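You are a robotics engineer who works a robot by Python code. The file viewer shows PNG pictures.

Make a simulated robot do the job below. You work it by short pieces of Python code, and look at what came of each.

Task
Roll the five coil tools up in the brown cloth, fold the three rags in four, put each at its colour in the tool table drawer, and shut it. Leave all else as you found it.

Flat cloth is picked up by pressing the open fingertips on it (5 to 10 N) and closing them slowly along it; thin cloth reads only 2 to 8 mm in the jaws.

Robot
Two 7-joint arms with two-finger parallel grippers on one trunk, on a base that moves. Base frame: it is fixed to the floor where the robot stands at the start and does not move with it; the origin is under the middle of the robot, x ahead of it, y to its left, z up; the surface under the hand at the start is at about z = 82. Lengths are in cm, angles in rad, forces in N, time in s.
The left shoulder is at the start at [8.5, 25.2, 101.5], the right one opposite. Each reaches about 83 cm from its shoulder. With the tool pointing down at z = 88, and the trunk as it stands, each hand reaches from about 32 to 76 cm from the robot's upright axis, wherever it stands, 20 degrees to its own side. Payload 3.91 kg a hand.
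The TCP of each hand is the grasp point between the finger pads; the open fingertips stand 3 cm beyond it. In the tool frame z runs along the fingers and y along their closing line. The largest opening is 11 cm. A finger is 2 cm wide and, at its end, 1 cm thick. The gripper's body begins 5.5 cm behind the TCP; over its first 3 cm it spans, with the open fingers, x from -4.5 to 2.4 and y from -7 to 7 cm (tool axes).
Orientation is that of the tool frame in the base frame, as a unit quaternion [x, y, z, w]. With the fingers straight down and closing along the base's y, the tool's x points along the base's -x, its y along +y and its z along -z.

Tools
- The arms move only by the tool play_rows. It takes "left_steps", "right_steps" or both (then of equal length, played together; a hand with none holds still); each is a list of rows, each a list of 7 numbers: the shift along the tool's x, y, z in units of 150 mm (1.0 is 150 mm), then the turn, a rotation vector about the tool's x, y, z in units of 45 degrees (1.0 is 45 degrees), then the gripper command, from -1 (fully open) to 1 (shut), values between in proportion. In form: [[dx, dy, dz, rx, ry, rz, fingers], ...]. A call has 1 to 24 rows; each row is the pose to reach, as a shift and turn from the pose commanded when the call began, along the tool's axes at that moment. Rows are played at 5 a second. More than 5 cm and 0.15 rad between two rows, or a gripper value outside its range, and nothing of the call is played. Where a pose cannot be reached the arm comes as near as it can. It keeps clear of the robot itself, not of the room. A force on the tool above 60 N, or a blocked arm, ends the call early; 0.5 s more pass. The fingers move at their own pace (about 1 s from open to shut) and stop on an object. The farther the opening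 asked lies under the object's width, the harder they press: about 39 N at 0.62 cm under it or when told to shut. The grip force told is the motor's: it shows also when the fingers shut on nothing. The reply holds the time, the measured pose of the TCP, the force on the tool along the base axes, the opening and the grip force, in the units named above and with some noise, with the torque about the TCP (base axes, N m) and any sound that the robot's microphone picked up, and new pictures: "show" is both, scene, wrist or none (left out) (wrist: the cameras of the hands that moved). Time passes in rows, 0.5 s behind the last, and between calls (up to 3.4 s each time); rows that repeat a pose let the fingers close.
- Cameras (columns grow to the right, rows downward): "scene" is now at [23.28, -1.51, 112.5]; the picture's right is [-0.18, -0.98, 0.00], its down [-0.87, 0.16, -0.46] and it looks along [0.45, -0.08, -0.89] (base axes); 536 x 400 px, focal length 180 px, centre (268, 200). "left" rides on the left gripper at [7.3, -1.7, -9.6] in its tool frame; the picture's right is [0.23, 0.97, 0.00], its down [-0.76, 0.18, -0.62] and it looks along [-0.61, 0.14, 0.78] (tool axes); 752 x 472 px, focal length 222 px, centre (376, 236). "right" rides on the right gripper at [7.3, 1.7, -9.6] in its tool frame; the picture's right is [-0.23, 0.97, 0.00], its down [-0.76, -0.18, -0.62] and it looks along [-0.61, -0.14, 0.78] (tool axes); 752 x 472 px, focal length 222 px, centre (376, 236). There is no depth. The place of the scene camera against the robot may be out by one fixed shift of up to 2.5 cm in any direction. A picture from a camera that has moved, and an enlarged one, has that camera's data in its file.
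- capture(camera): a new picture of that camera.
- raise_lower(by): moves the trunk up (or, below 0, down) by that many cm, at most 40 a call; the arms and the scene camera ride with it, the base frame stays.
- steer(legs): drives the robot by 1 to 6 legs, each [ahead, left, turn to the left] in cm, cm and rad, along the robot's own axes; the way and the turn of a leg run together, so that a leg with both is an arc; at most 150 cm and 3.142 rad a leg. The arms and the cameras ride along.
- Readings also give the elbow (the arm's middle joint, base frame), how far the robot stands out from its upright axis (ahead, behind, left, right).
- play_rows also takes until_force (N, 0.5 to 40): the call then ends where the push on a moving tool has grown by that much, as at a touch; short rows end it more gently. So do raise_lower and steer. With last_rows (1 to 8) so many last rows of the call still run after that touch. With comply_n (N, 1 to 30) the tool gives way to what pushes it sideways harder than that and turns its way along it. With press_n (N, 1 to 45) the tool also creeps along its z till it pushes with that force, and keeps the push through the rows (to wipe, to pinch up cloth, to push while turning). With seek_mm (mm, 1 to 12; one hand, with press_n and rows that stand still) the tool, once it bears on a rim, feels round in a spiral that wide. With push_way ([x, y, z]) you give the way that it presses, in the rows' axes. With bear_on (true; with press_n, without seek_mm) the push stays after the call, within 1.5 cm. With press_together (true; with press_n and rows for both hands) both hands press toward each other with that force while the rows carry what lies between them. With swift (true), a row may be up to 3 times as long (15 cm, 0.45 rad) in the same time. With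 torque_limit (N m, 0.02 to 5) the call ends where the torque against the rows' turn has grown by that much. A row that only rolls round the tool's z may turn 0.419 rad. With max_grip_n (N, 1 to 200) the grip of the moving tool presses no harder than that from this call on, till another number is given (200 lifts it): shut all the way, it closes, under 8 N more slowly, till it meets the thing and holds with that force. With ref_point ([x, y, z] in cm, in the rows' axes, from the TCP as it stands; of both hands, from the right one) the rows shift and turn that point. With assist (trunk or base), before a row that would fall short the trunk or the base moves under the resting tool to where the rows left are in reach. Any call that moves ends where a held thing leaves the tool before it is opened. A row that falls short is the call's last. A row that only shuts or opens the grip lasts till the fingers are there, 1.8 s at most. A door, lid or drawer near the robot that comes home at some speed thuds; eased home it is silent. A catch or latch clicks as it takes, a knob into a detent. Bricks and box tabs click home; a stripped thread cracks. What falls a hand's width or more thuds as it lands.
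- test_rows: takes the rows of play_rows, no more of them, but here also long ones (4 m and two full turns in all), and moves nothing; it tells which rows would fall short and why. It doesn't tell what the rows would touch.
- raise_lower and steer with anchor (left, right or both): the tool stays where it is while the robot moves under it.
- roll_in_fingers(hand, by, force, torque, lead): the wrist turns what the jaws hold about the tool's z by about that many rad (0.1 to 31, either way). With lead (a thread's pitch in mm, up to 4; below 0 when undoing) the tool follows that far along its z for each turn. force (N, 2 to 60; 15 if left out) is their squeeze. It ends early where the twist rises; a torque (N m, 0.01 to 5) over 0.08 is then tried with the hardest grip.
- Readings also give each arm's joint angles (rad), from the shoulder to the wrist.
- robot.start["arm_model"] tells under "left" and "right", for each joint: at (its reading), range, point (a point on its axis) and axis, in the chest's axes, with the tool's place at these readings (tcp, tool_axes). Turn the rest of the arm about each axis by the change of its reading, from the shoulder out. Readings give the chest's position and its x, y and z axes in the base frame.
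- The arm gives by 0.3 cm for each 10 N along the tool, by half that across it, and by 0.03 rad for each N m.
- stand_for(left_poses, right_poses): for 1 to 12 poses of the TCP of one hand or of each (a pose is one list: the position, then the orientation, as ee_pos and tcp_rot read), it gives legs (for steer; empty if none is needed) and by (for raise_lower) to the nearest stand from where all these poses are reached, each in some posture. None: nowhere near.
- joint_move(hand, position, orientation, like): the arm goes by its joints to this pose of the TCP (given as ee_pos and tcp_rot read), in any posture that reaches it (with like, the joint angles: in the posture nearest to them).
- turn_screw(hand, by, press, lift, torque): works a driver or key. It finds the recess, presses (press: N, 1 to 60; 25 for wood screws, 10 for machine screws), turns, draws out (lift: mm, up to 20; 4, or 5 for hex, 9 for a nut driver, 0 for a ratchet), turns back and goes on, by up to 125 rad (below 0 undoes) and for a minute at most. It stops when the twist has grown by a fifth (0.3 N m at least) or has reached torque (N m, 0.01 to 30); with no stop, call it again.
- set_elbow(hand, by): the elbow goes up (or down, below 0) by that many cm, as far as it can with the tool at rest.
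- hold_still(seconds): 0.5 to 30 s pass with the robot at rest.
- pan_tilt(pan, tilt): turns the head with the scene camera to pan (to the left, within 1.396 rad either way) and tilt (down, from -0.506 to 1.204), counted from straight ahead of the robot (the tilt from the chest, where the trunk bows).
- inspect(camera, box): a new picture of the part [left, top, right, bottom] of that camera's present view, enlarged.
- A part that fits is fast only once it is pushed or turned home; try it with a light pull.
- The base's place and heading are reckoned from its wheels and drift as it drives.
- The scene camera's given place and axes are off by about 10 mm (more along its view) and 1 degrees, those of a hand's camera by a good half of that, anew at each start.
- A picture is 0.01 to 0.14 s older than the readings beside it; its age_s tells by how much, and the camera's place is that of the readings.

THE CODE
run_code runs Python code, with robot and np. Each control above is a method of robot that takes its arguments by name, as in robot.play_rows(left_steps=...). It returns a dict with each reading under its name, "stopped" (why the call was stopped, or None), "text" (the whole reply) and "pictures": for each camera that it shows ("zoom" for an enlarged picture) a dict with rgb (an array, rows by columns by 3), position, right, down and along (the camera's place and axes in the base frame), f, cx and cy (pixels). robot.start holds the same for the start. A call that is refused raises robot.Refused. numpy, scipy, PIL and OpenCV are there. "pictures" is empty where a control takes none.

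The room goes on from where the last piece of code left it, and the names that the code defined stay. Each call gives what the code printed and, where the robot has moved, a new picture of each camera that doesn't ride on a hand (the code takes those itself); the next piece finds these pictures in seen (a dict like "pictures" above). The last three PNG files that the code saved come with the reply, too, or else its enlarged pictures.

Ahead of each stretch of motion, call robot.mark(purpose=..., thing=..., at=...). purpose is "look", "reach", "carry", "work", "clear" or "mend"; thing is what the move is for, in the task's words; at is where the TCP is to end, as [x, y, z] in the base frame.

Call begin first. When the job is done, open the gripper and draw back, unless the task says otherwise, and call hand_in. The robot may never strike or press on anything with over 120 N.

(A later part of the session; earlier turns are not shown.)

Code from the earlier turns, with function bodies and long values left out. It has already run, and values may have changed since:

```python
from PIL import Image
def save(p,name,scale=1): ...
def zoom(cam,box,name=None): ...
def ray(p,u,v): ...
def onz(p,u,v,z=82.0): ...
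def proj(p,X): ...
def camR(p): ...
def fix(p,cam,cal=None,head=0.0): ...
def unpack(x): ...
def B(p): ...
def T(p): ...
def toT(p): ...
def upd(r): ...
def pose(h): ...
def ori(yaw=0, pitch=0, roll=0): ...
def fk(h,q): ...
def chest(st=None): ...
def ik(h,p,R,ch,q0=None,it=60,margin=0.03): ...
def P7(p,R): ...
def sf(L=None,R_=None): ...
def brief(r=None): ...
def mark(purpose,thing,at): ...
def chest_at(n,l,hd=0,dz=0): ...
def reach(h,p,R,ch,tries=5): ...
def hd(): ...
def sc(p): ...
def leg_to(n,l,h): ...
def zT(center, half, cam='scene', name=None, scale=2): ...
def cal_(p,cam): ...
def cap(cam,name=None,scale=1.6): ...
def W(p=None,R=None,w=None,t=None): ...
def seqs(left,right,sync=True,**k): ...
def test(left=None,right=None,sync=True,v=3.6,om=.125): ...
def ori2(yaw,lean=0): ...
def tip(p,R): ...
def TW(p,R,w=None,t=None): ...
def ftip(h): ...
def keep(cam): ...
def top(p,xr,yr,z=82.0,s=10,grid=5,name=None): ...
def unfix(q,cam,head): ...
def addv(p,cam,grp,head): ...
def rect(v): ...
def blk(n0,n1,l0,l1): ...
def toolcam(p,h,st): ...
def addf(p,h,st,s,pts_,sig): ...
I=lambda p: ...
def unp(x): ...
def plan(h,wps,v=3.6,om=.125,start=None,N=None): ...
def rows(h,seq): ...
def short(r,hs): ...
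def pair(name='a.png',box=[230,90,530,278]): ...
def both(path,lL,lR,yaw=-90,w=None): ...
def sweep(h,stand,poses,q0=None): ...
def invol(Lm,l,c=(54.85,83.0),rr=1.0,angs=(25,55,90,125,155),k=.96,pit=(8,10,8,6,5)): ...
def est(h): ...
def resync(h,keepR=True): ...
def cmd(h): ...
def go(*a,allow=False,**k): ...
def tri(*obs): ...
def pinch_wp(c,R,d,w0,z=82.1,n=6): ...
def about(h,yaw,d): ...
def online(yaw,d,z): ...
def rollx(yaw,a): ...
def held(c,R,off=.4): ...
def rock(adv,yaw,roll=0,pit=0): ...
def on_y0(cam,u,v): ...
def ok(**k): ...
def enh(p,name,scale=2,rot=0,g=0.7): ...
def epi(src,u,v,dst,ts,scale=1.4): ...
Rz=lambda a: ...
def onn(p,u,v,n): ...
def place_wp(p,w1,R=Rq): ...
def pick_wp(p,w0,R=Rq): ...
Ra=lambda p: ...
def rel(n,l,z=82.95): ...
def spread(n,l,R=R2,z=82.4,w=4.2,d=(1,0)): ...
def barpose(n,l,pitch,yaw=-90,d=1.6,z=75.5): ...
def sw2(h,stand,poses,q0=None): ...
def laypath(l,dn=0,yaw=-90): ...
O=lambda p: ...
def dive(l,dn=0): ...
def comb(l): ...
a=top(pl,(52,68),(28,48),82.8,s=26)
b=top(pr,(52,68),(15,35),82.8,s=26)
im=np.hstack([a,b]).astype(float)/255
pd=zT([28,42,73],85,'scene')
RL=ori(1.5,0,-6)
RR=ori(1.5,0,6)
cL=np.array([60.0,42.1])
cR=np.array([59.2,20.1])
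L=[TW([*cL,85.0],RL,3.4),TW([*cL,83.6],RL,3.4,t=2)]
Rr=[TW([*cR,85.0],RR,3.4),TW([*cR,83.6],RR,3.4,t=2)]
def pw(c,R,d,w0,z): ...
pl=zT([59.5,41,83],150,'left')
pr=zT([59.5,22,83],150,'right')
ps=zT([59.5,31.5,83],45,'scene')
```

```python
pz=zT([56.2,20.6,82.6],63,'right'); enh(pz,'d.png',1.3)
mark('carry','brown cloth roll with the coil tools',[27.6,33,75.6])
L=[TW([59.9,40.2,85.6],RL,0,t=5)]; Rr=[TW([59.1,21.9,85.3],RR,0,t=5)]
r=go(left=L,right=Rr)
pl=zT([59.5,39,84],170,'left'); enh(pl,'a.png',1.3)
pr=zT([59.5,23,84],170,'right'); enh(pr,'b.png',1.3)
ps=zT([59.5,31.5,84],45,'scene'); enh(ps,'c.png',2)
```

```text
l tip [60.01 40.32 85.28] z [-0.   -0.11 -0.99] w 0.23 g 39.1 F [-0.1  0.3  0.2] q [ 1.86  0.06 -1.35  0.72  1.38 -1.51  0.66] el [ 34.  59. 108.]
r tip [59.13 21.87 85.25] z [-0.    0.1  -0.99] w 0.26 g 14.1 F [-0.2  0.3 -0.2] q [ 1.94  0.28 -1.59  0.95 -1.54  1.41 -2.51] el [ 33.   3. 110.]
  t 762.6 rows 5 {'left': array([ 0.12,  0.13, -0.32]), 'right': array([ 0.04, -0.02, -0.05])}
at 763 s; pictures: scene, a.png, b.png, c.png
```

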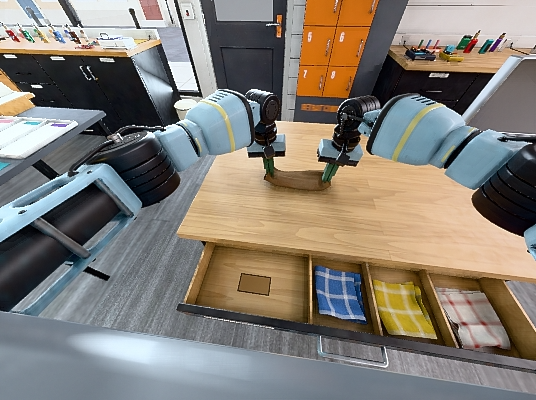

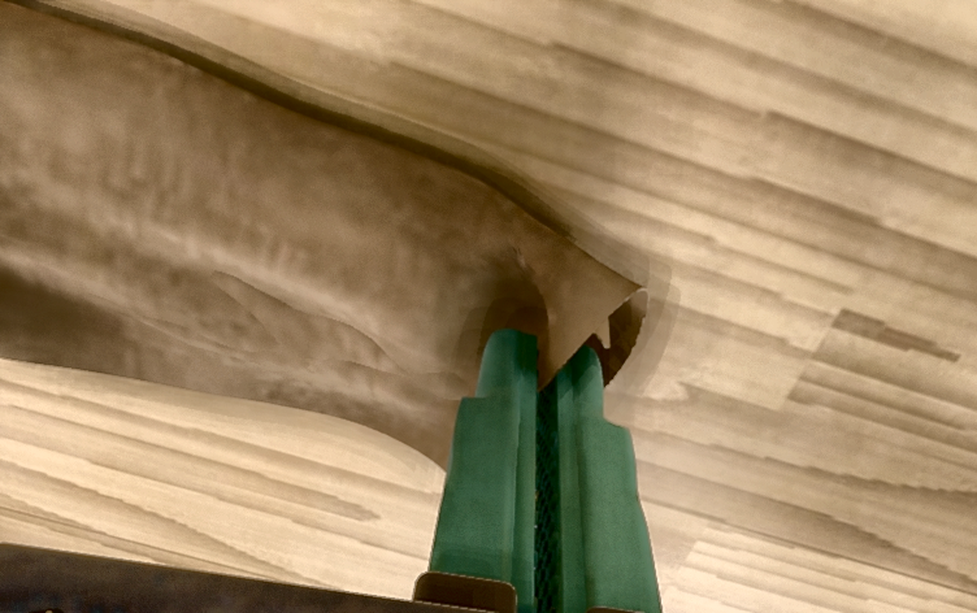

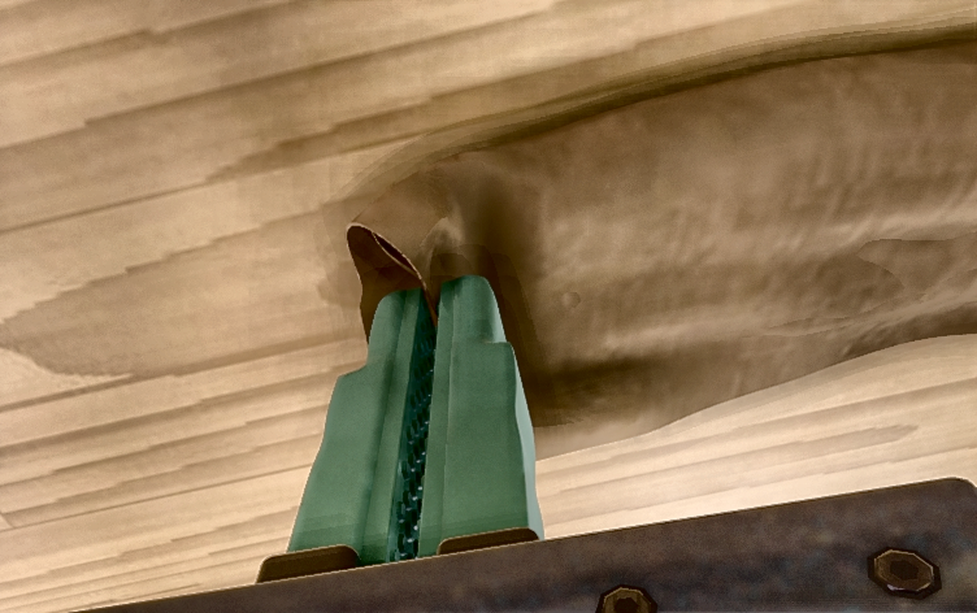

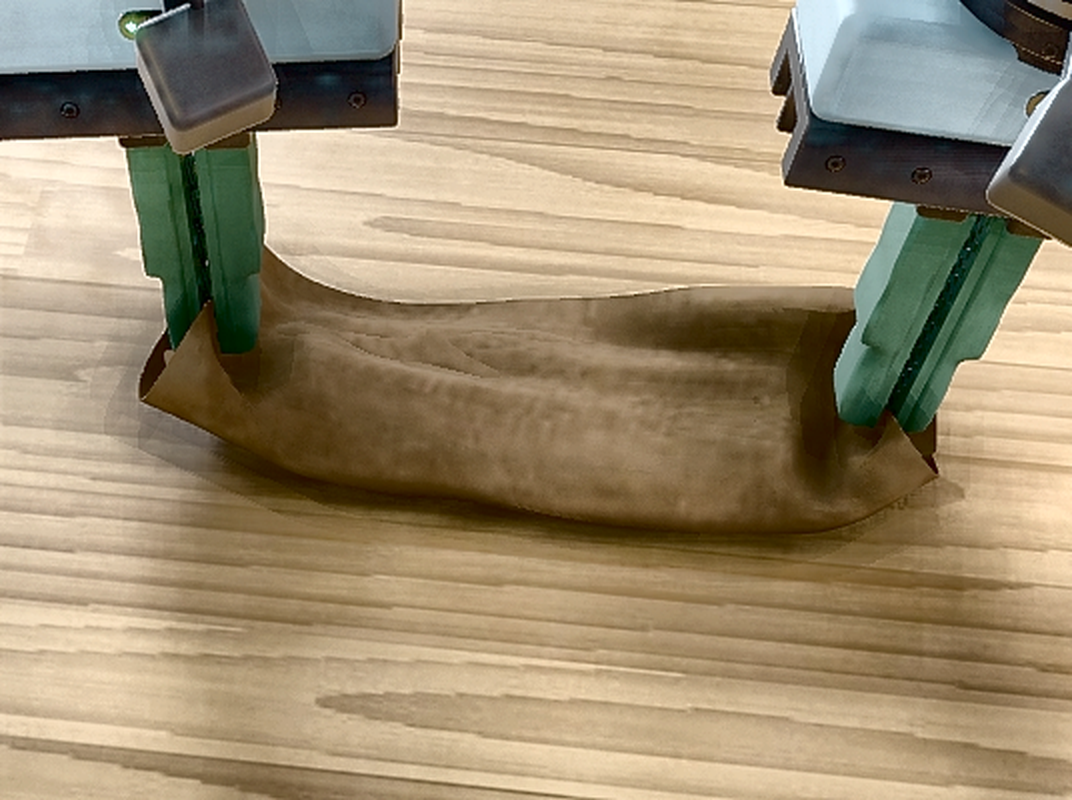

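```python
pl=zT([58.5,41.5,84.7],63,'left'); enh(pl,'a.png',1.3,g=0.55)
pr=zT([58.0,20.8,84.7],63,'right'); enh(pr,'b.png',1.3,g=0.55)
a=zT([59.5,40.5,84.5],22,'scene'); b=zT([59,21.5,84.5],22,'scene')
enh(dict(rgb=np.hstack([a['rgb'],b['rgb']])),'c.png',1.2,g=0.55)
r=upd(robot.hold_still(seconds=0.5)) if False else None
```

```text
at 763 s; pictures: a.png, b.png, c.png
```

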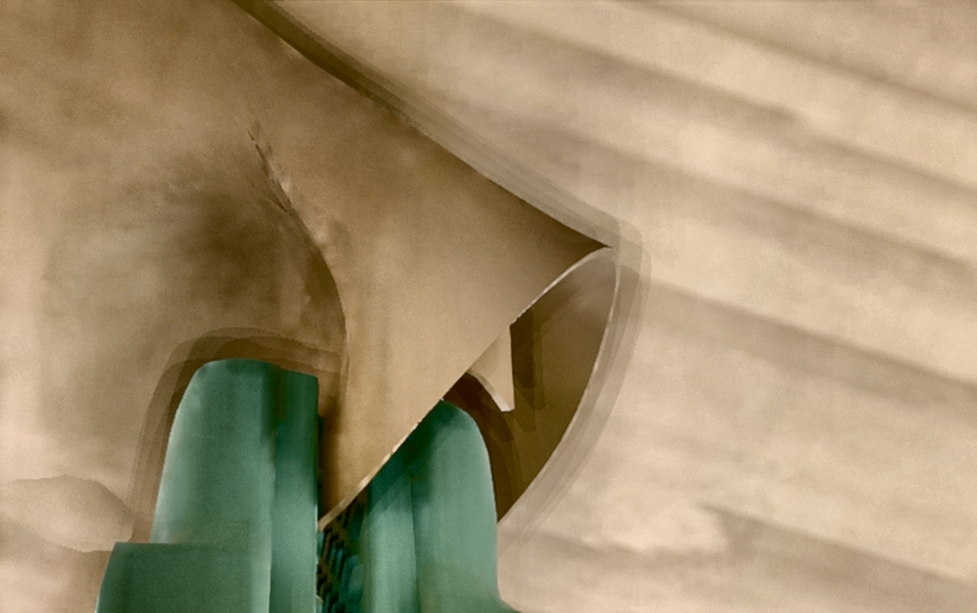

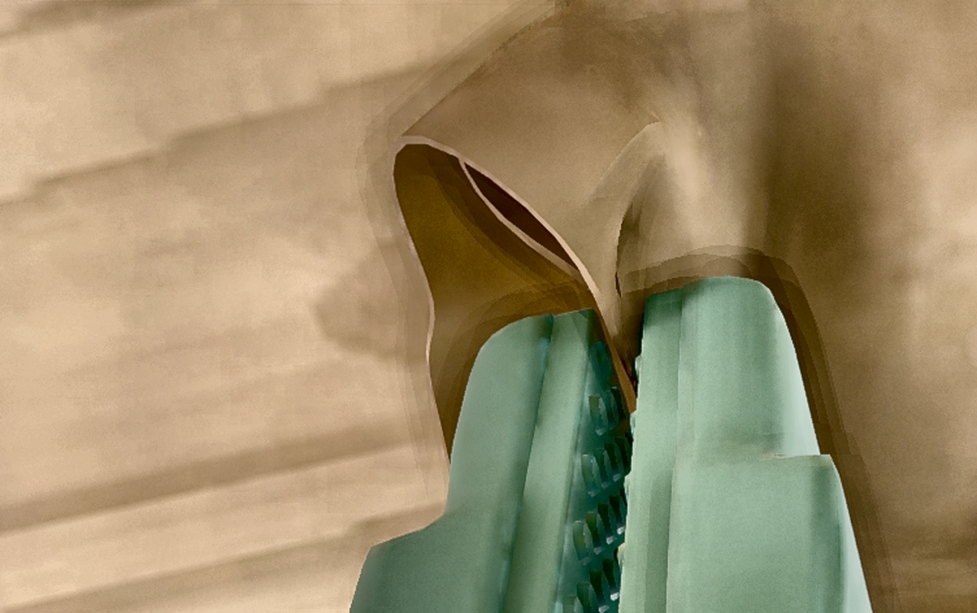

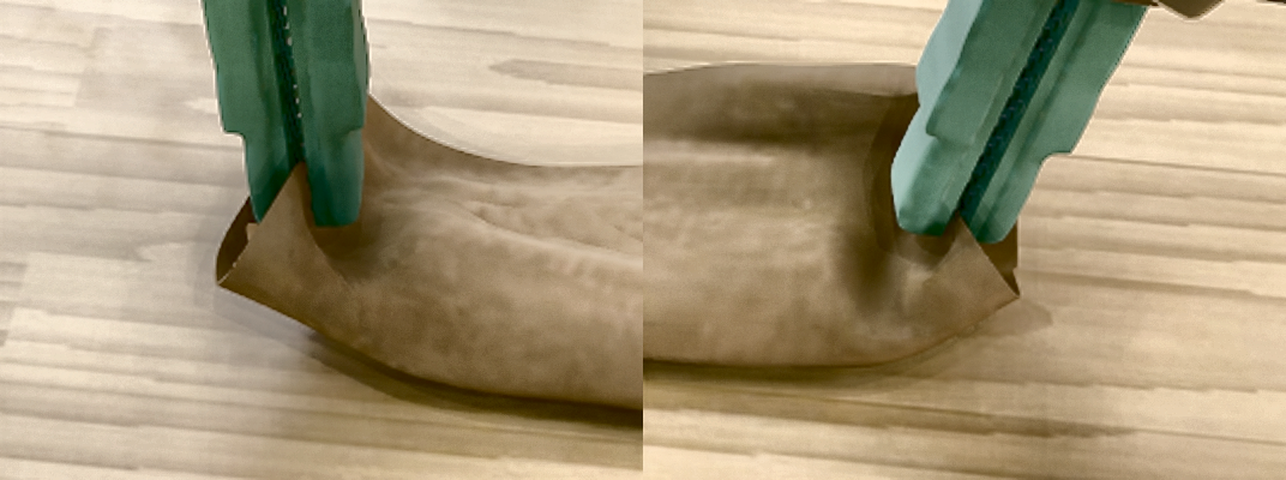

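```python
L=[TW([58.4,40.2,88.0],RL,0,t=5)]; Rr=[TW([57.6,22.0,87.9],RR,0,t=5)]
r=go(left=L,right=Rr)
pl=zT([58,36,85],230,'left'); enh(pl,'a.png',1.3)
pr=zT([58,26,85],230,'right'); enh(pr,'b.png',1.3)
ps=zT([58,31.5,85],45,'scene'); enh(ps,'c.png',2)
```

```text
l tip [58.58 40.36 87.62] z [-0.   -0.11 -0.99] w 0.23 g 39.3 F [ 0.  -0.5 -0.6] q [ 1.87  0.13 -1.33  0.88  1.38 -1.56  0.76] el [ 34.  61. 108.]
r tip [57.61 22.18 87.83] z [ 0.    0.1  -0.99] w 0.26 g 14.2 F [-0.1  0.8 -1.2] q [ 1.98  0.33 -1.58  1.07 -1.53  1.45 -2.43] el [ 33.   1. 112.]
  t 764.3 rows 5 {'left': array([ 0.19,  0.17, -0.38]), 'right': array([ 0.01,  0.18, -0.07])}
at 764 s; pictures: scene, a.png, b.png, c.png
```

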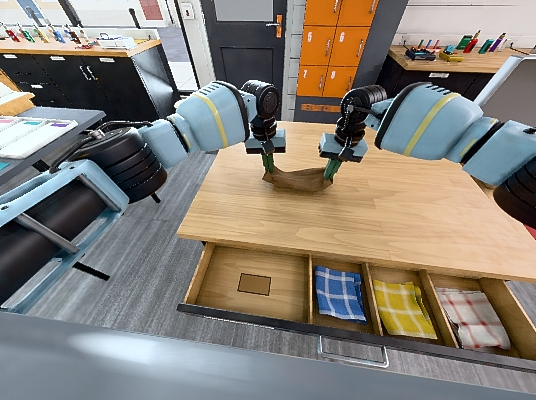

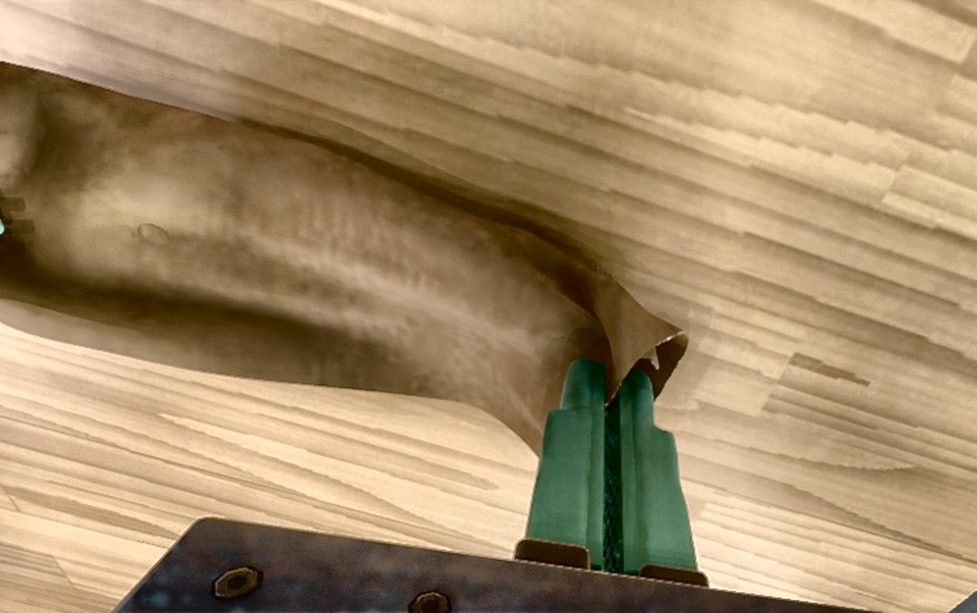

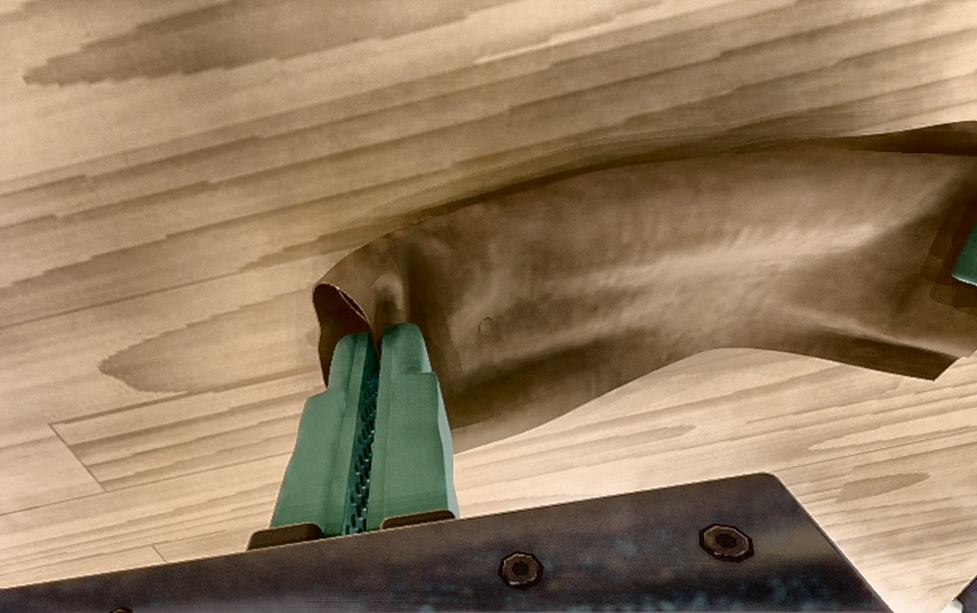

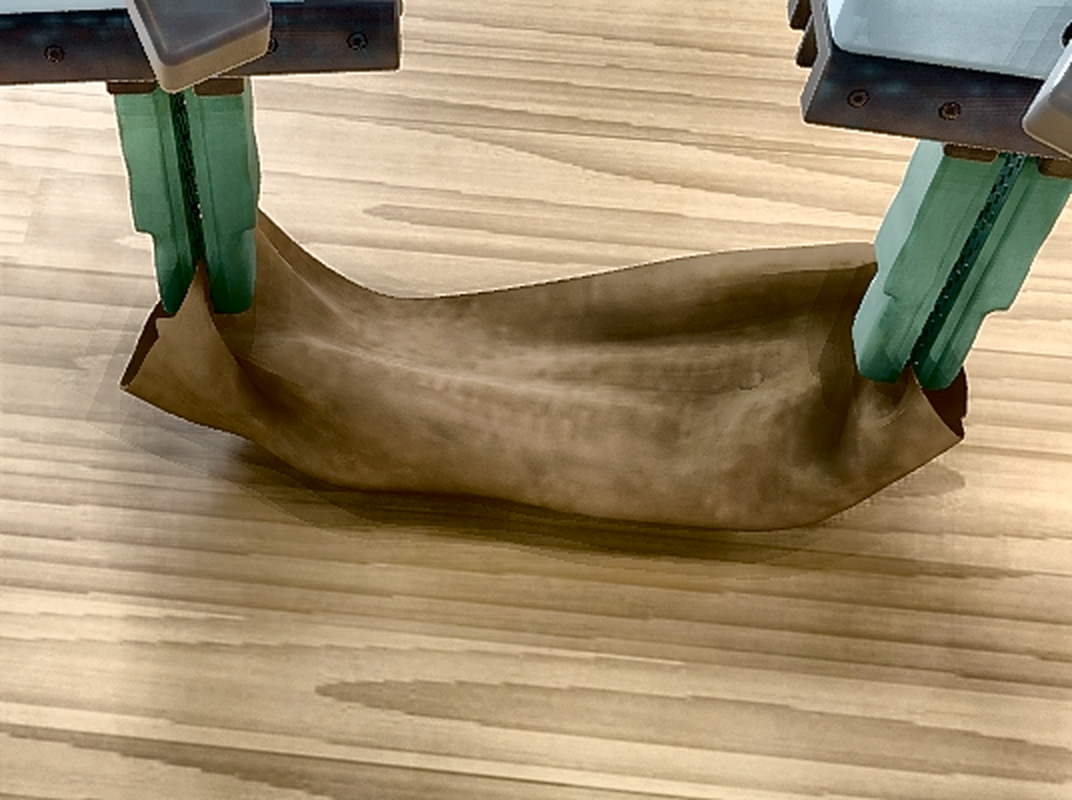

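```python
def two(path,half=9.1,w=0):
    Lh=[];Rh_=[]
    for a in path:
        n,l,z=a[:3]; t=a[3] if len(a)>3 else None
        Lh.append(TW([n+.3,l+half,z+.1],RL,w,t=t)); Rh_.append(TW([n-.3,l-half,z],RR,w,t=t))
    return dict(left=Lh,right=Rh_)
k=two([(56.5,31.6,89.6,2),(45,35.8,89.6),(33,40.4,89.4),(29.0,41.5,88.2,3),(28.0,41.6,85,2),(28.0,41.6,80.5,3)])
test(**k)
r=go(**k,v=2.0)
pl=zT([28,46,76],300,'left'); enh(pl,'a.png',1.3)
pr=zT([28,37,76],300,'right'); enh(pr,'b.png',1.3)
ps=zT([28,42,76],75,'scene'); enh(ps,'c.png',2)
```

```text
17 rows: every row is in reach
l tip [28.36 50.67 80.43] z [-0.   -0.11 -0.99] w 0.23 g 38.9 F [ 1.  -1.  -1.3] q [ 1.53  0.87 -1.43  2.34  1.18 -1.51  1.46] el [ 22.  83. 102.]
r tip [27.78 32.69 80.4 ] z [-0.    0.1  -0.99] w 0.26 g 13.9 F [-1.3  0.5 -1. ] q [ 1.86  0.36 -1.78  2.14 -1.88  1.34 -1.35] el [ 32.   0. 107.]
  t 769.5 rows 23 {'left': array([ 0.07, -0.03, -0.17]), 'right': array([ 0.08,  0.2 , -0.1 ])}
at 770 s; pictures: scene, a.png, b.png, c.png
```

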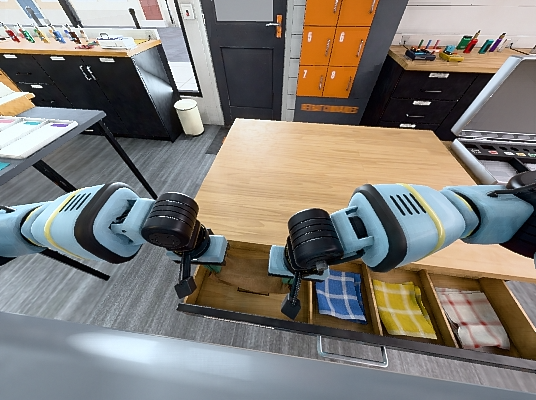

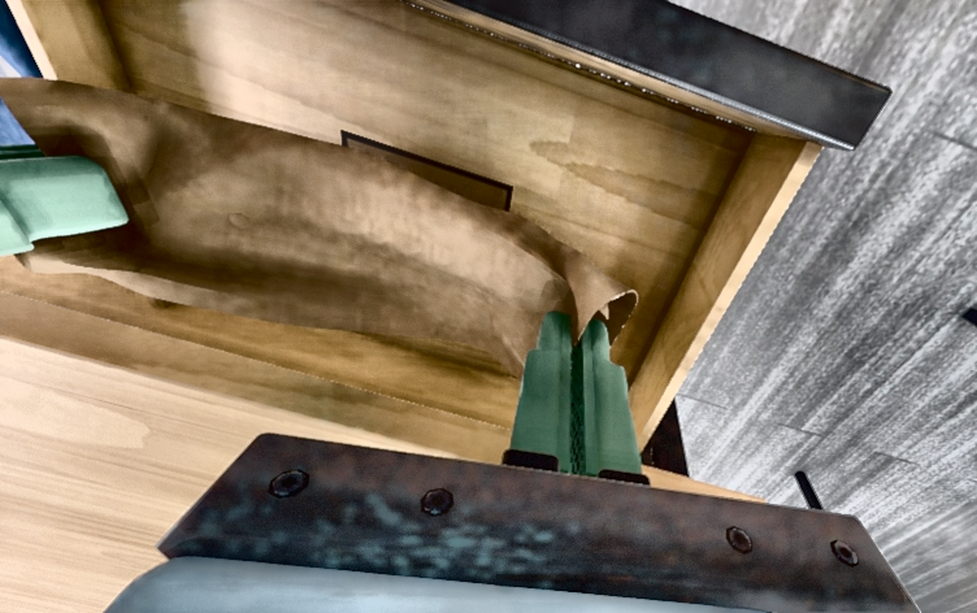

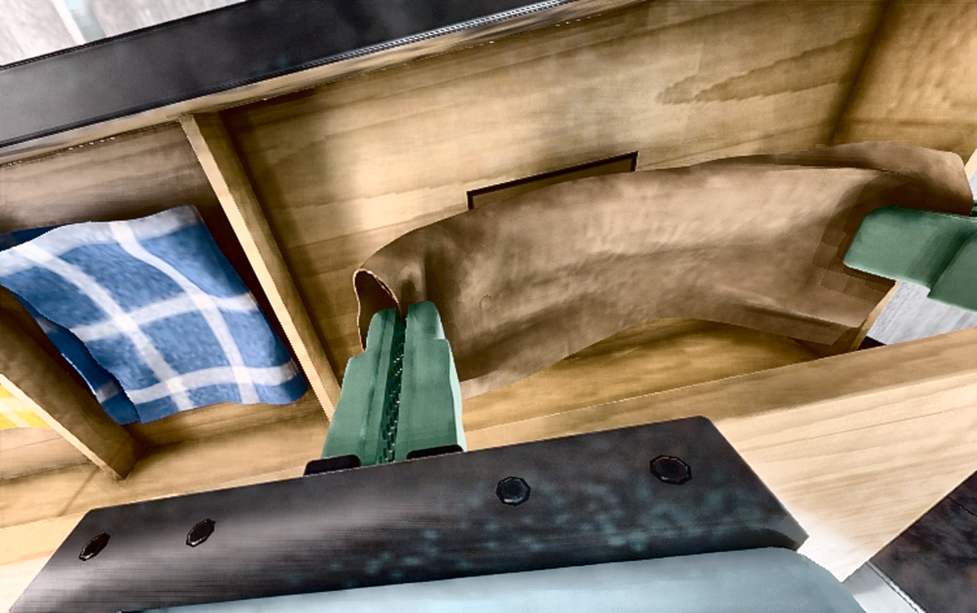

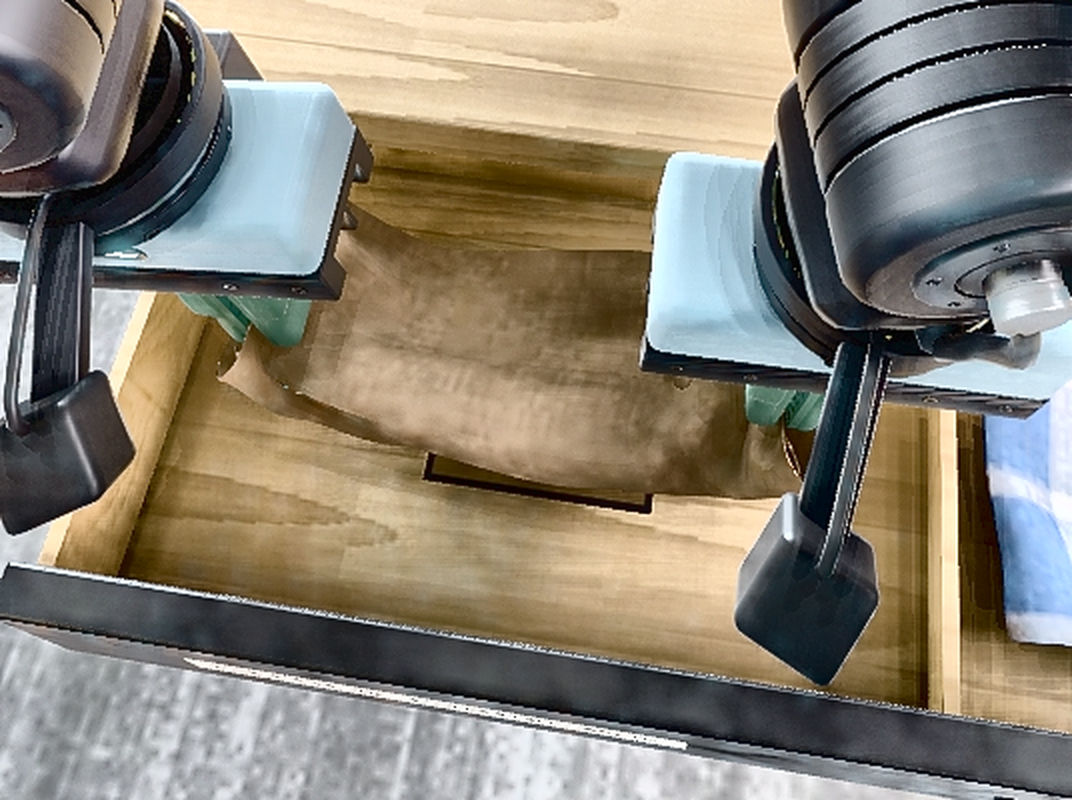

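```python
k1=two([(27.8,41.5,77.5,3)]); k2=two([(27.8,41.5,75.3,3)],half=9.45); k3=two([(27.8,41.5,73.3,3)],half=9.6)
k=dict(left=k1['left']+k2['left']+k3['left'],right=k1['right']+k2['right']+k3['right'])
r=go(**k,v=2.0)
pl=zT([28,46,73],260,'left'); enh(pl,'a.png',1.3)
pr=zT([28,37,73],260,'right'); enh(pr,'b.png',1.3)
ps=zT([28,42,73],65,'scene'); enh(ps,'c.png',2)
```

```text
l tip [28.15 51.31 73.28] z [-0.   -0.11 -0.99] w 0.23 g 39.3 F [-1.3 -0.1  2.1] q [ 1.41  0.86 -1.52  2.23  1.   -1.38  1.41] el [ 20.  83. 100.]
r tip [27.53 31.85 73.28] z [-0.    0.1  -0.99] w 0.26 g 13.8 F [ 0.4 -0.3  0.6] q [ 1.74  0.37 -1.87  2.05 -2.04  1.25 -1.39] el [ 31.  -0. 103.]
  t 772.0 rows 9 {'left': array([ 0.06,  0.21, -0.12]), 'right': array([ 0.03, -0.05, -0.02])}
at 773 s; pictures: scene, a.png, b.png, c.png
```

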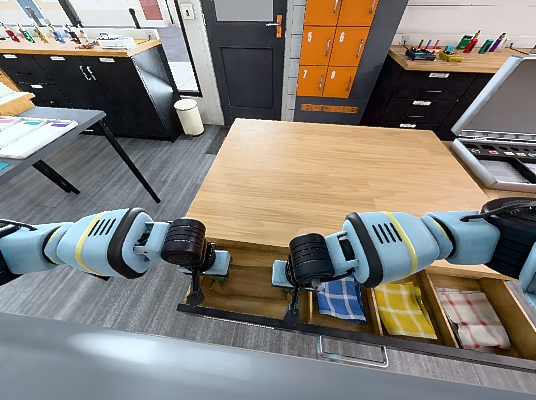

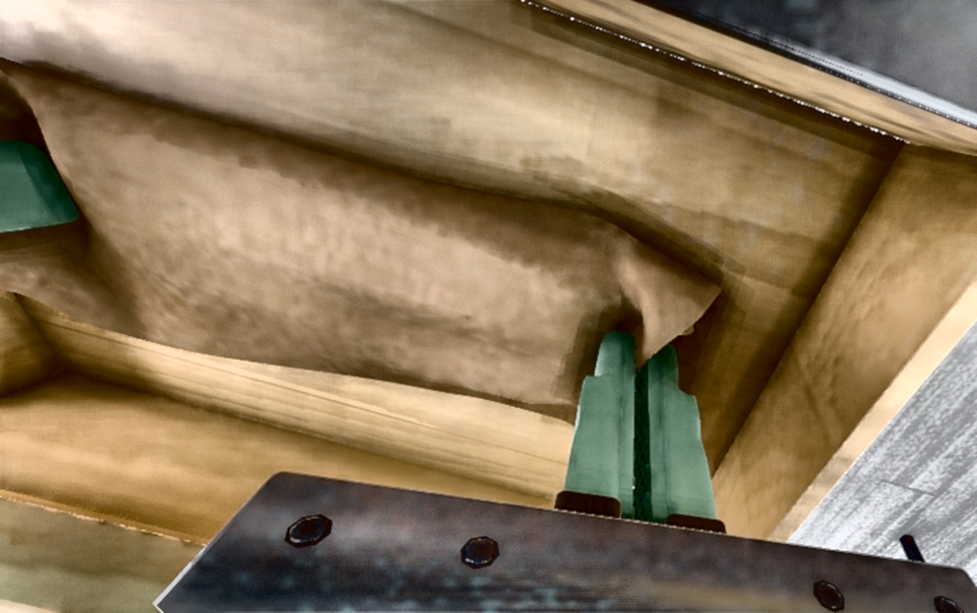

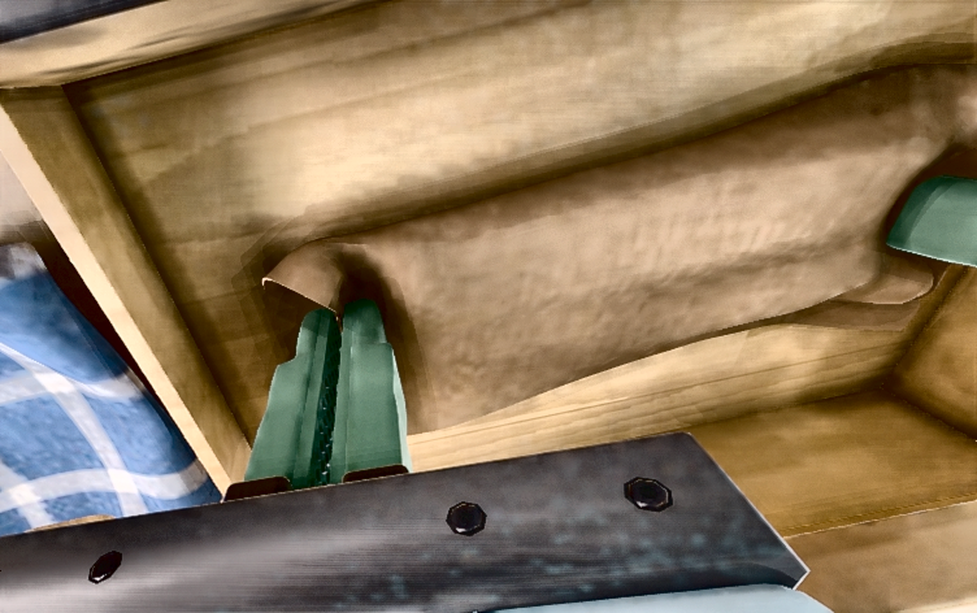

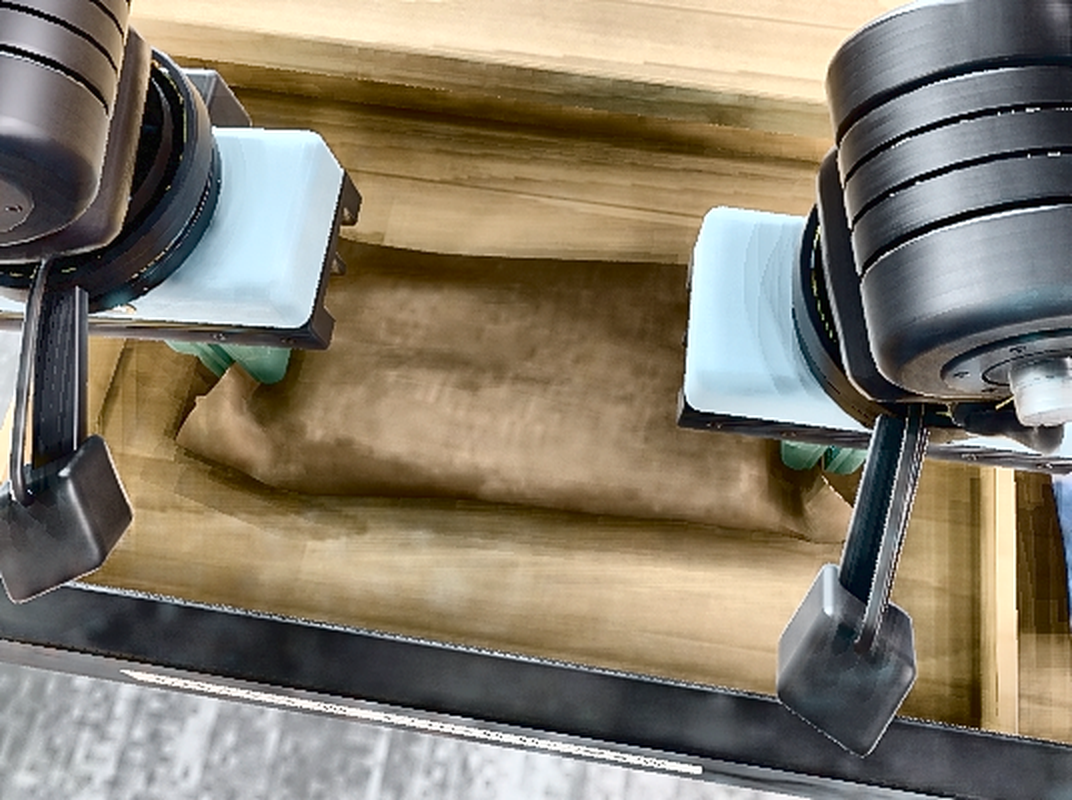

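```python
mark('clear','brown cloth roll with the coil tools',[28,31,85])
L=[TW([28.1,52.2,73.5],RL,2.5,t=4),TW([28.1,52.5,77],RL,2.5,t=3),TW([28.6,53,82],RL,2.5,t=2)]
Rr=[TW([27.5,30.8,73.4],RR,2.5,t=4),TW([27.5,30.5,77],RR,2.5,t=3),TW([28.0,30,82],RR,2.5,t=2)]
r=go(left=L,right=Rr,v=2.6)
pl=zT([28,44,73],220,'left'); enh(pl,'a.png',1.3)
pr=zT([28,39,73],220,'right'); enh(pr,'b.png',1.3)
ps=zT([28,42,73],65,'scene'); enh(ps,'c.png',2)
```

```text
l tip [28.83 53.21 81.63] z [-0.   -0.11 -0.99] w 2.51 g 0.1 F [ 0.3  0.3 -0.8] q [ 1.56  0.95 -1.42  2.35  1.23 -1.49  1.41] el [ 20.  85. 104.]
r tip [27.84 30.08 81.78] z [ 0.    0.1  -0.99] w 2.48 g 0.0 F [ 0.1 -0.1  0.3] q [ 1.9   0.45 -1.77  2.2  -1.85  1.34 -1.38] el [ 32.  -2. 109.]
  t 775.5 rows 9 {'left': array([ 0.24,  0.21, -0.37]), 'right': array([-0.16,  0.08, -0.22])}
at 775 s; pictures: scene, a.png, b.png, c.png
```

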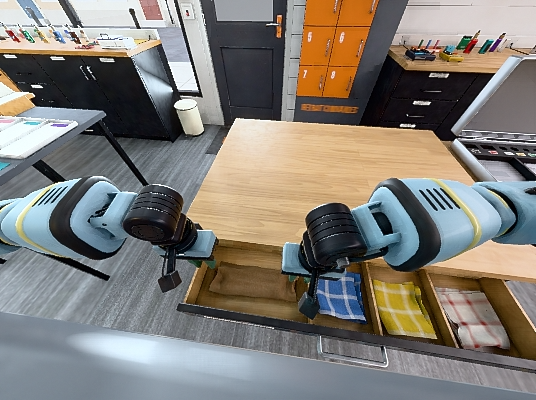

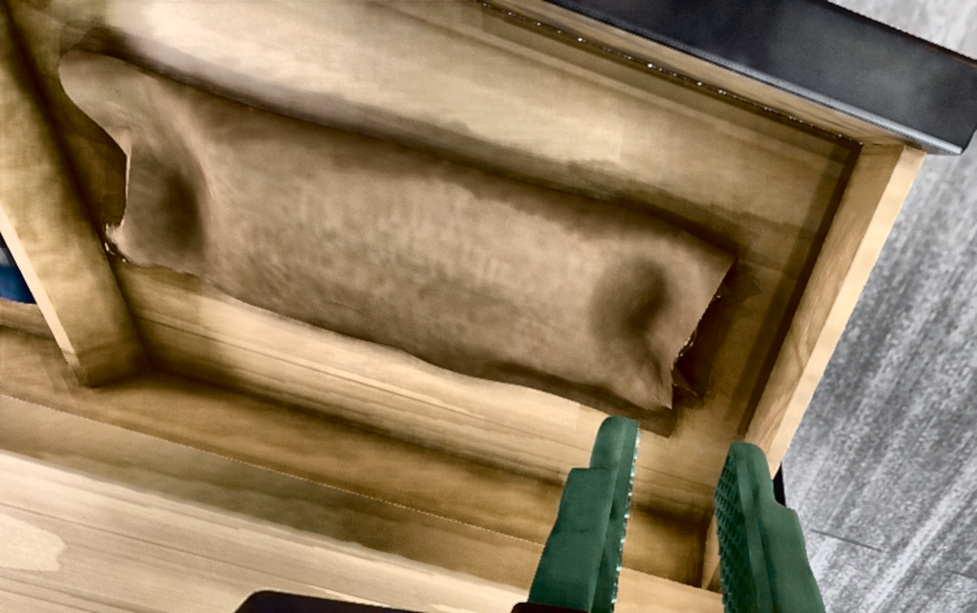

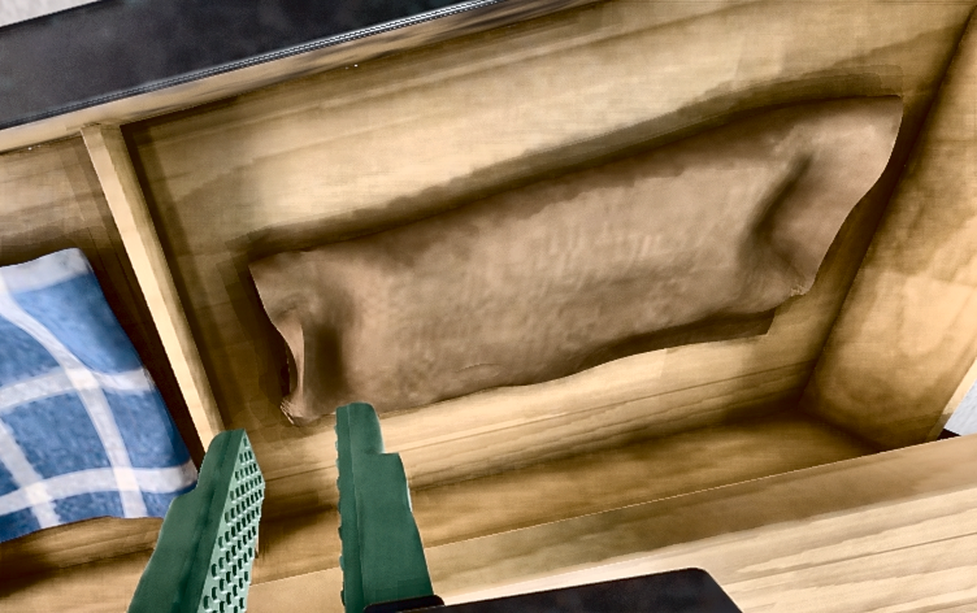

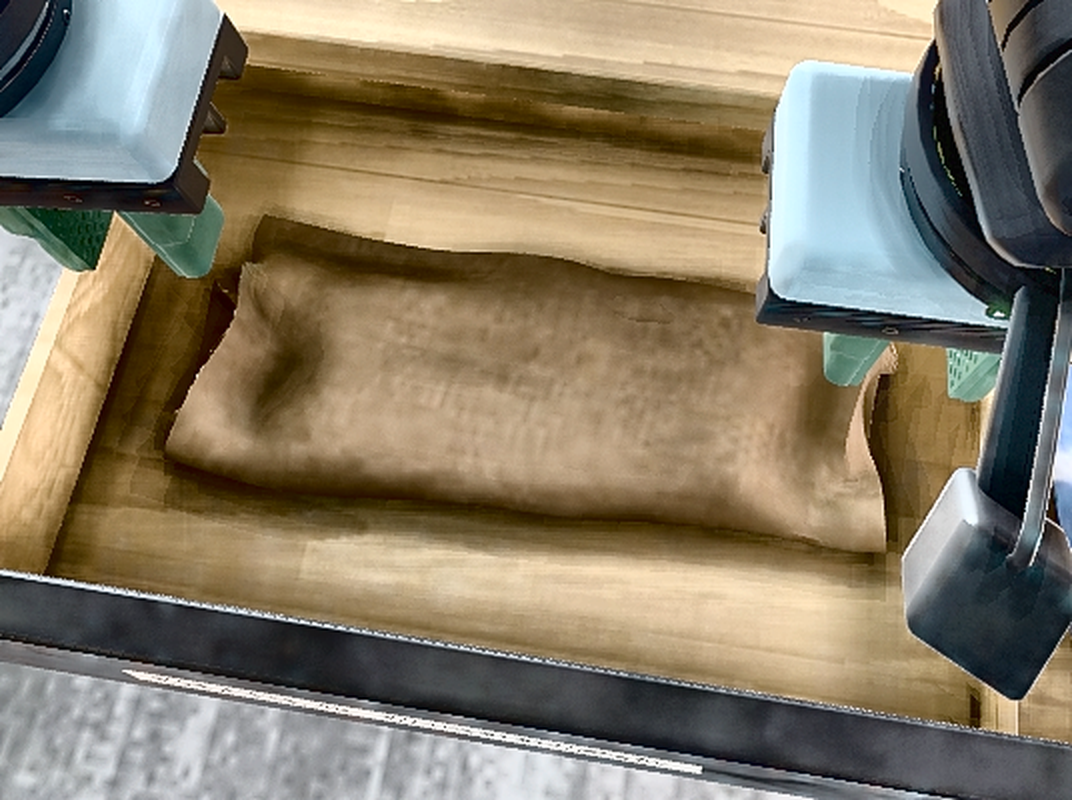

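```python
pl=zT([28,44,73],220,'left'); pr=zT([28,39,73],220,'right'); ps=zT([28,42,73],65,'scene')
for nm,a,b,c in (('near-left',(735,258),(900,97),(166,452)),('near-right',(62,62),(251,267),(885,550)),('far-left flap',(668,435),(768,333),(262,215))):
    print(nm,tri((pl,a[0]/1.3,a[1]/1.3),(pr,b[0]/1.3,b[1]/1.3),(ps,c[0]/2,c[1]/2)))
im=top(pl,(17,40),(24,60),73,s=28); Image.fromarray(((im/255.)**0.65*255).astype(np.uint8)).save('a.png')
a=zT([28,52.5,73],70,'left'); b=zT([28,30.5,73],70,'right')
enh(dict(rgb=np.vstack([a['rgb'],b['rgb']])),'b.png',1.0,g=0.55)
p=zT([27,2,73],110,'scene','c.png',2.2)
```

```text
near-left (array([24.73, 53.61, 73.53]), np.float64(0.3164237036668101))
near-right (array([24.69, 29.97, 73.77]), np.float64(0.45061798977225))
far-left flap (array([33.26, 52.94, 72.31]), np.float64(0.3506437275464825))
at 775 s; pictures: a.png, b.png, c.png
```

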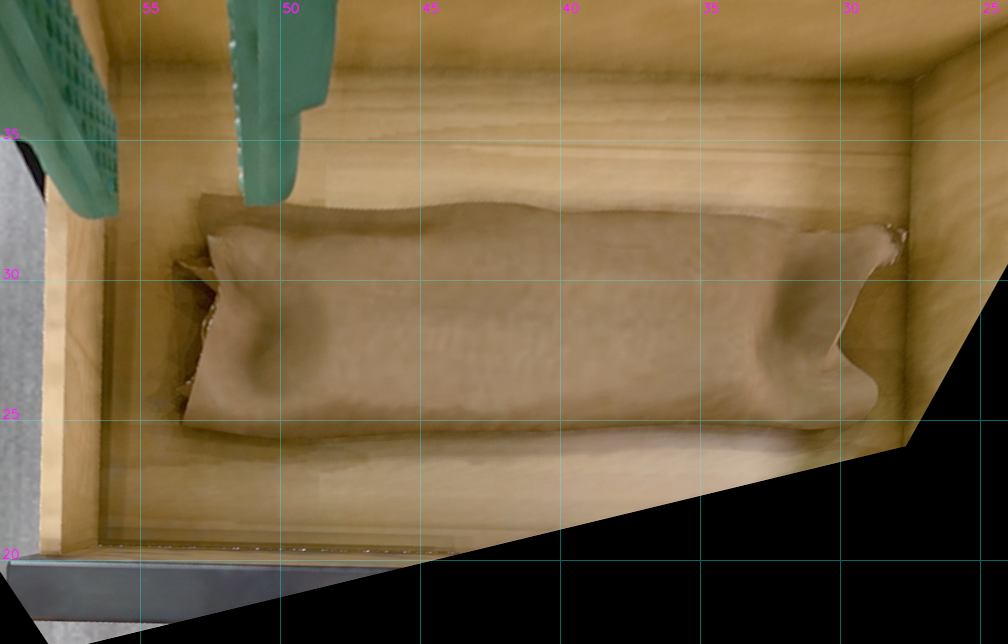

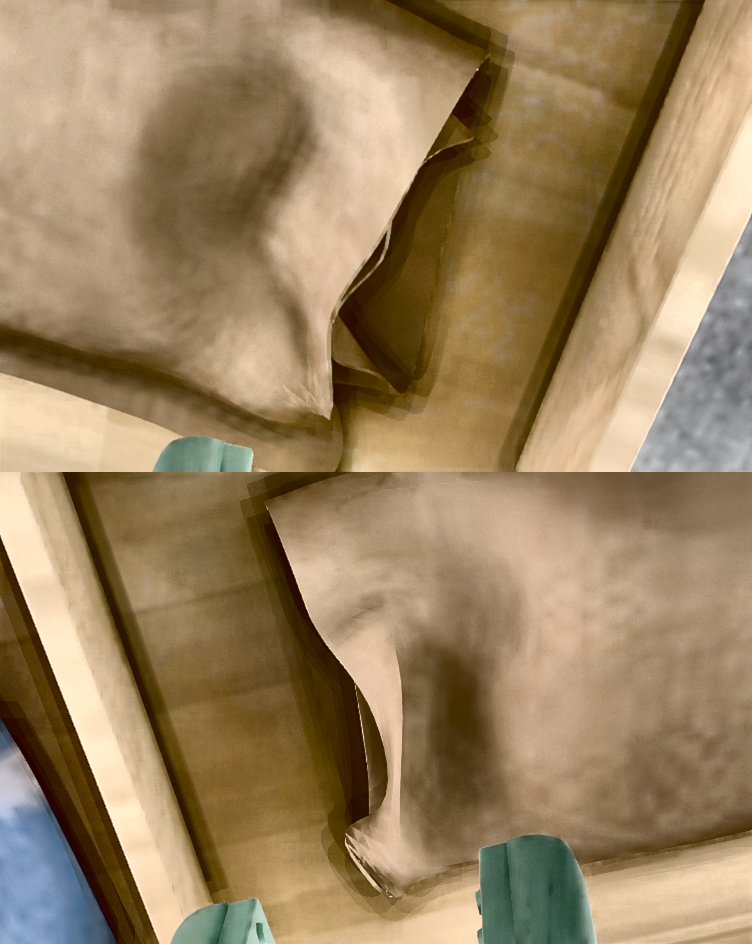

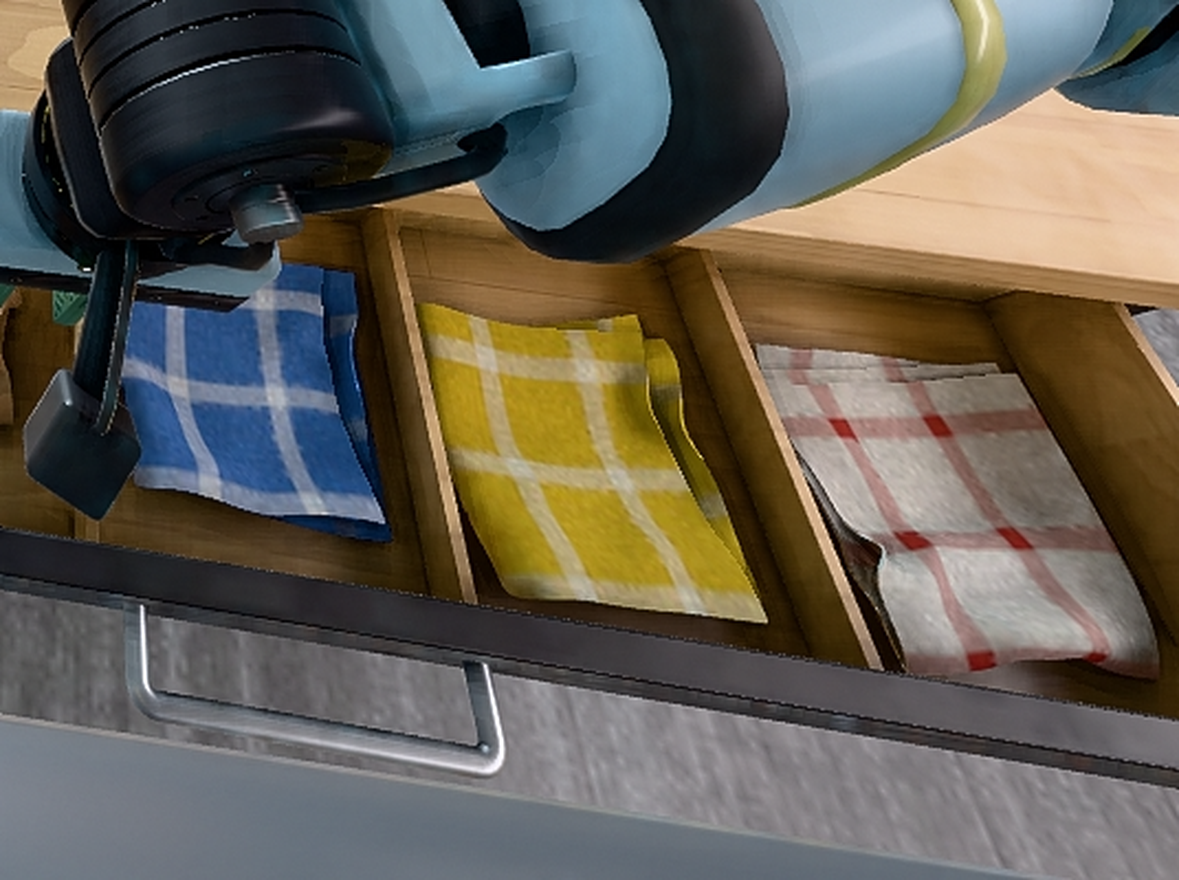

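```python
o1=np.array([24.16,-13.6,83.17])+O(0).apply([7.3,1.7,-9.6]); print(o1)
def tri2(o1,q,p,u,v):
    d1=np.r_[q,72.8]-o1; d1/=np.linalg.norm(d1); d2=ray(p,u,v); o2=np.array(p['position'])
    A=np.zeros((3,3)); b=np.zeros(3)
    for d,o in ((d1,o1),(d2,o2)): M=np.eye(3)-np.outer(d,d); A+=M; b+=M@o
    return np.round(np.linalg.solve(A,b),1)
for q,(u,v) in (((29.25,-10.8),(842,428)),((29.95,-15.6),(934,427)),((24.6,-11.4),(911,541)),((25.2,-16.0),(1015,539)),((20.1,-11.6),(982,660)),((20.8,-16.9),(1096,657)),((24.0,-9.2),(882,548))):
    print(tri2(o1,q,p,u/2.2,v/2.2))
```

```text
[25.86 -6.3  92.77]
[ 29.1 -10.9  72.5]
[ 29.9 -16.   71.9]
[ 24.5 -11.5  72.6]
[ 25.1 -16.   72.9]
[ 20.1 -11.5  73.2]
[ 20.8 -16.9  72.8]
[23.9 -9.1 73.6]
at 775 s; pictures: none, as the robot has not moved
```

```python
for u,v in ((150,703),(485,758),(133,606),(478,662)): print(np.round(onz(p,u/2.2,v/2.2,75.3),2))
def pushpath(yaw,p0,p1,lh=19.5):
    Ra=ori(yaw,p0); Rb=ori(yaw,p1); Rm=ori(yaw,(p0+p1)/2)
    return [TW([20,24,84],ori(yaw/2,p0/2,3),0.3),TW([12.6,lh,81.5],Ra,0),TW([11.6,lh,74],Ra,0),TW([21,lh,74],Rm,0),TW([31,lh,74],Rb,0)]
for yaw,p0,p1 in ((0,-10,12),(0,-20,12),(-90,-15,25),(-90,-25,25),(-45,-20,20)):
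    print(yaw,p0,p1,end=' '); test(right=pushpath(yaw,p0,p1))
for stn in ((-5.8,34.8),(-13,34.8),(-12,28)):
    print(stn,sw2('right',(*stn,0,0),[([12.6,19.5,81.5],ori(0,-10)),([11.6,19.5,74],ori(0,-10)),([31,19.5,74],ori(0,12))]))
```

```text
[14.7  24.69 75.3 ]
[14.46 11.63 75.3 ]
[17.83 25.17 75.3 ]
[17.5  11.04 75.3 ]
0 -10 12 13 rows: right hand would fall short: row 4, 5, 6, 7, 8 (row 4: joint 4 at its end (1 is at the shoulder); short by 3.1 cm and 0.035 rad; another posture of the arm reaches the last pose; with assist the robot looks for a place from which the rows are in reach)
0 -20 12 13 rows: right hand would fall short: row 5, 6 (row 5: joint 4 at its end (1 is at the shoulder); short by 2.0 cm and 0.035 rad; another posture of the arm reaches the last pose; with assist the robot looks for a place from which the rows are in reach)
-90 -15 25 22 rows: right hand would fall short: row 10, 11, 12, 13, 14, 15 (row 10: joint 4 at its end (1 is at the shoulder); short by 1.5 cm and 0.14 rad; another posture of the arm reaches the last pose; with assist the robot looks for a place from which the rows are in reach)
-90 -25 25 24 rows: every row is in reach
-45 -20 20 16 rows: right hand would fall short: row 7, 8 (row 7: joint 4 at its end (1 is at the shoulder); short by 1.3 cm and 0.052 rad; another posture of the arm reaches the last pose; with assist the robot looks for a place from which the rows are in reach)
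(-5.8, 34.8) 3.4(q4 2.50 q6 1.38 q7 -1.25 el107) 0.6(q4 2.50 q6 1.32 q7 -1.17 el102) 0.0(q4 2.26 q6 1.26 q7 -1.36 el107)
(-13, 34.8) 0.0(q4 2.46 q6 1.40 q7 -1.41 el108) 0.0(q4 2.36 q6 1.32 q7 -1.41 el104) 0.0(q4 2.03 q6 1.23 q7 -1.61 el106)
(-12, 28) 0.0(q4 2.38 q6 1.42 q7 -1.23 el107) 0.0(q4 2.29 q6 1.34 q7 -1.25 el102) 0.0(q4 1.98 q6 1.27 q7 -1.47 el105)
at 775 s; pictures: scene
```

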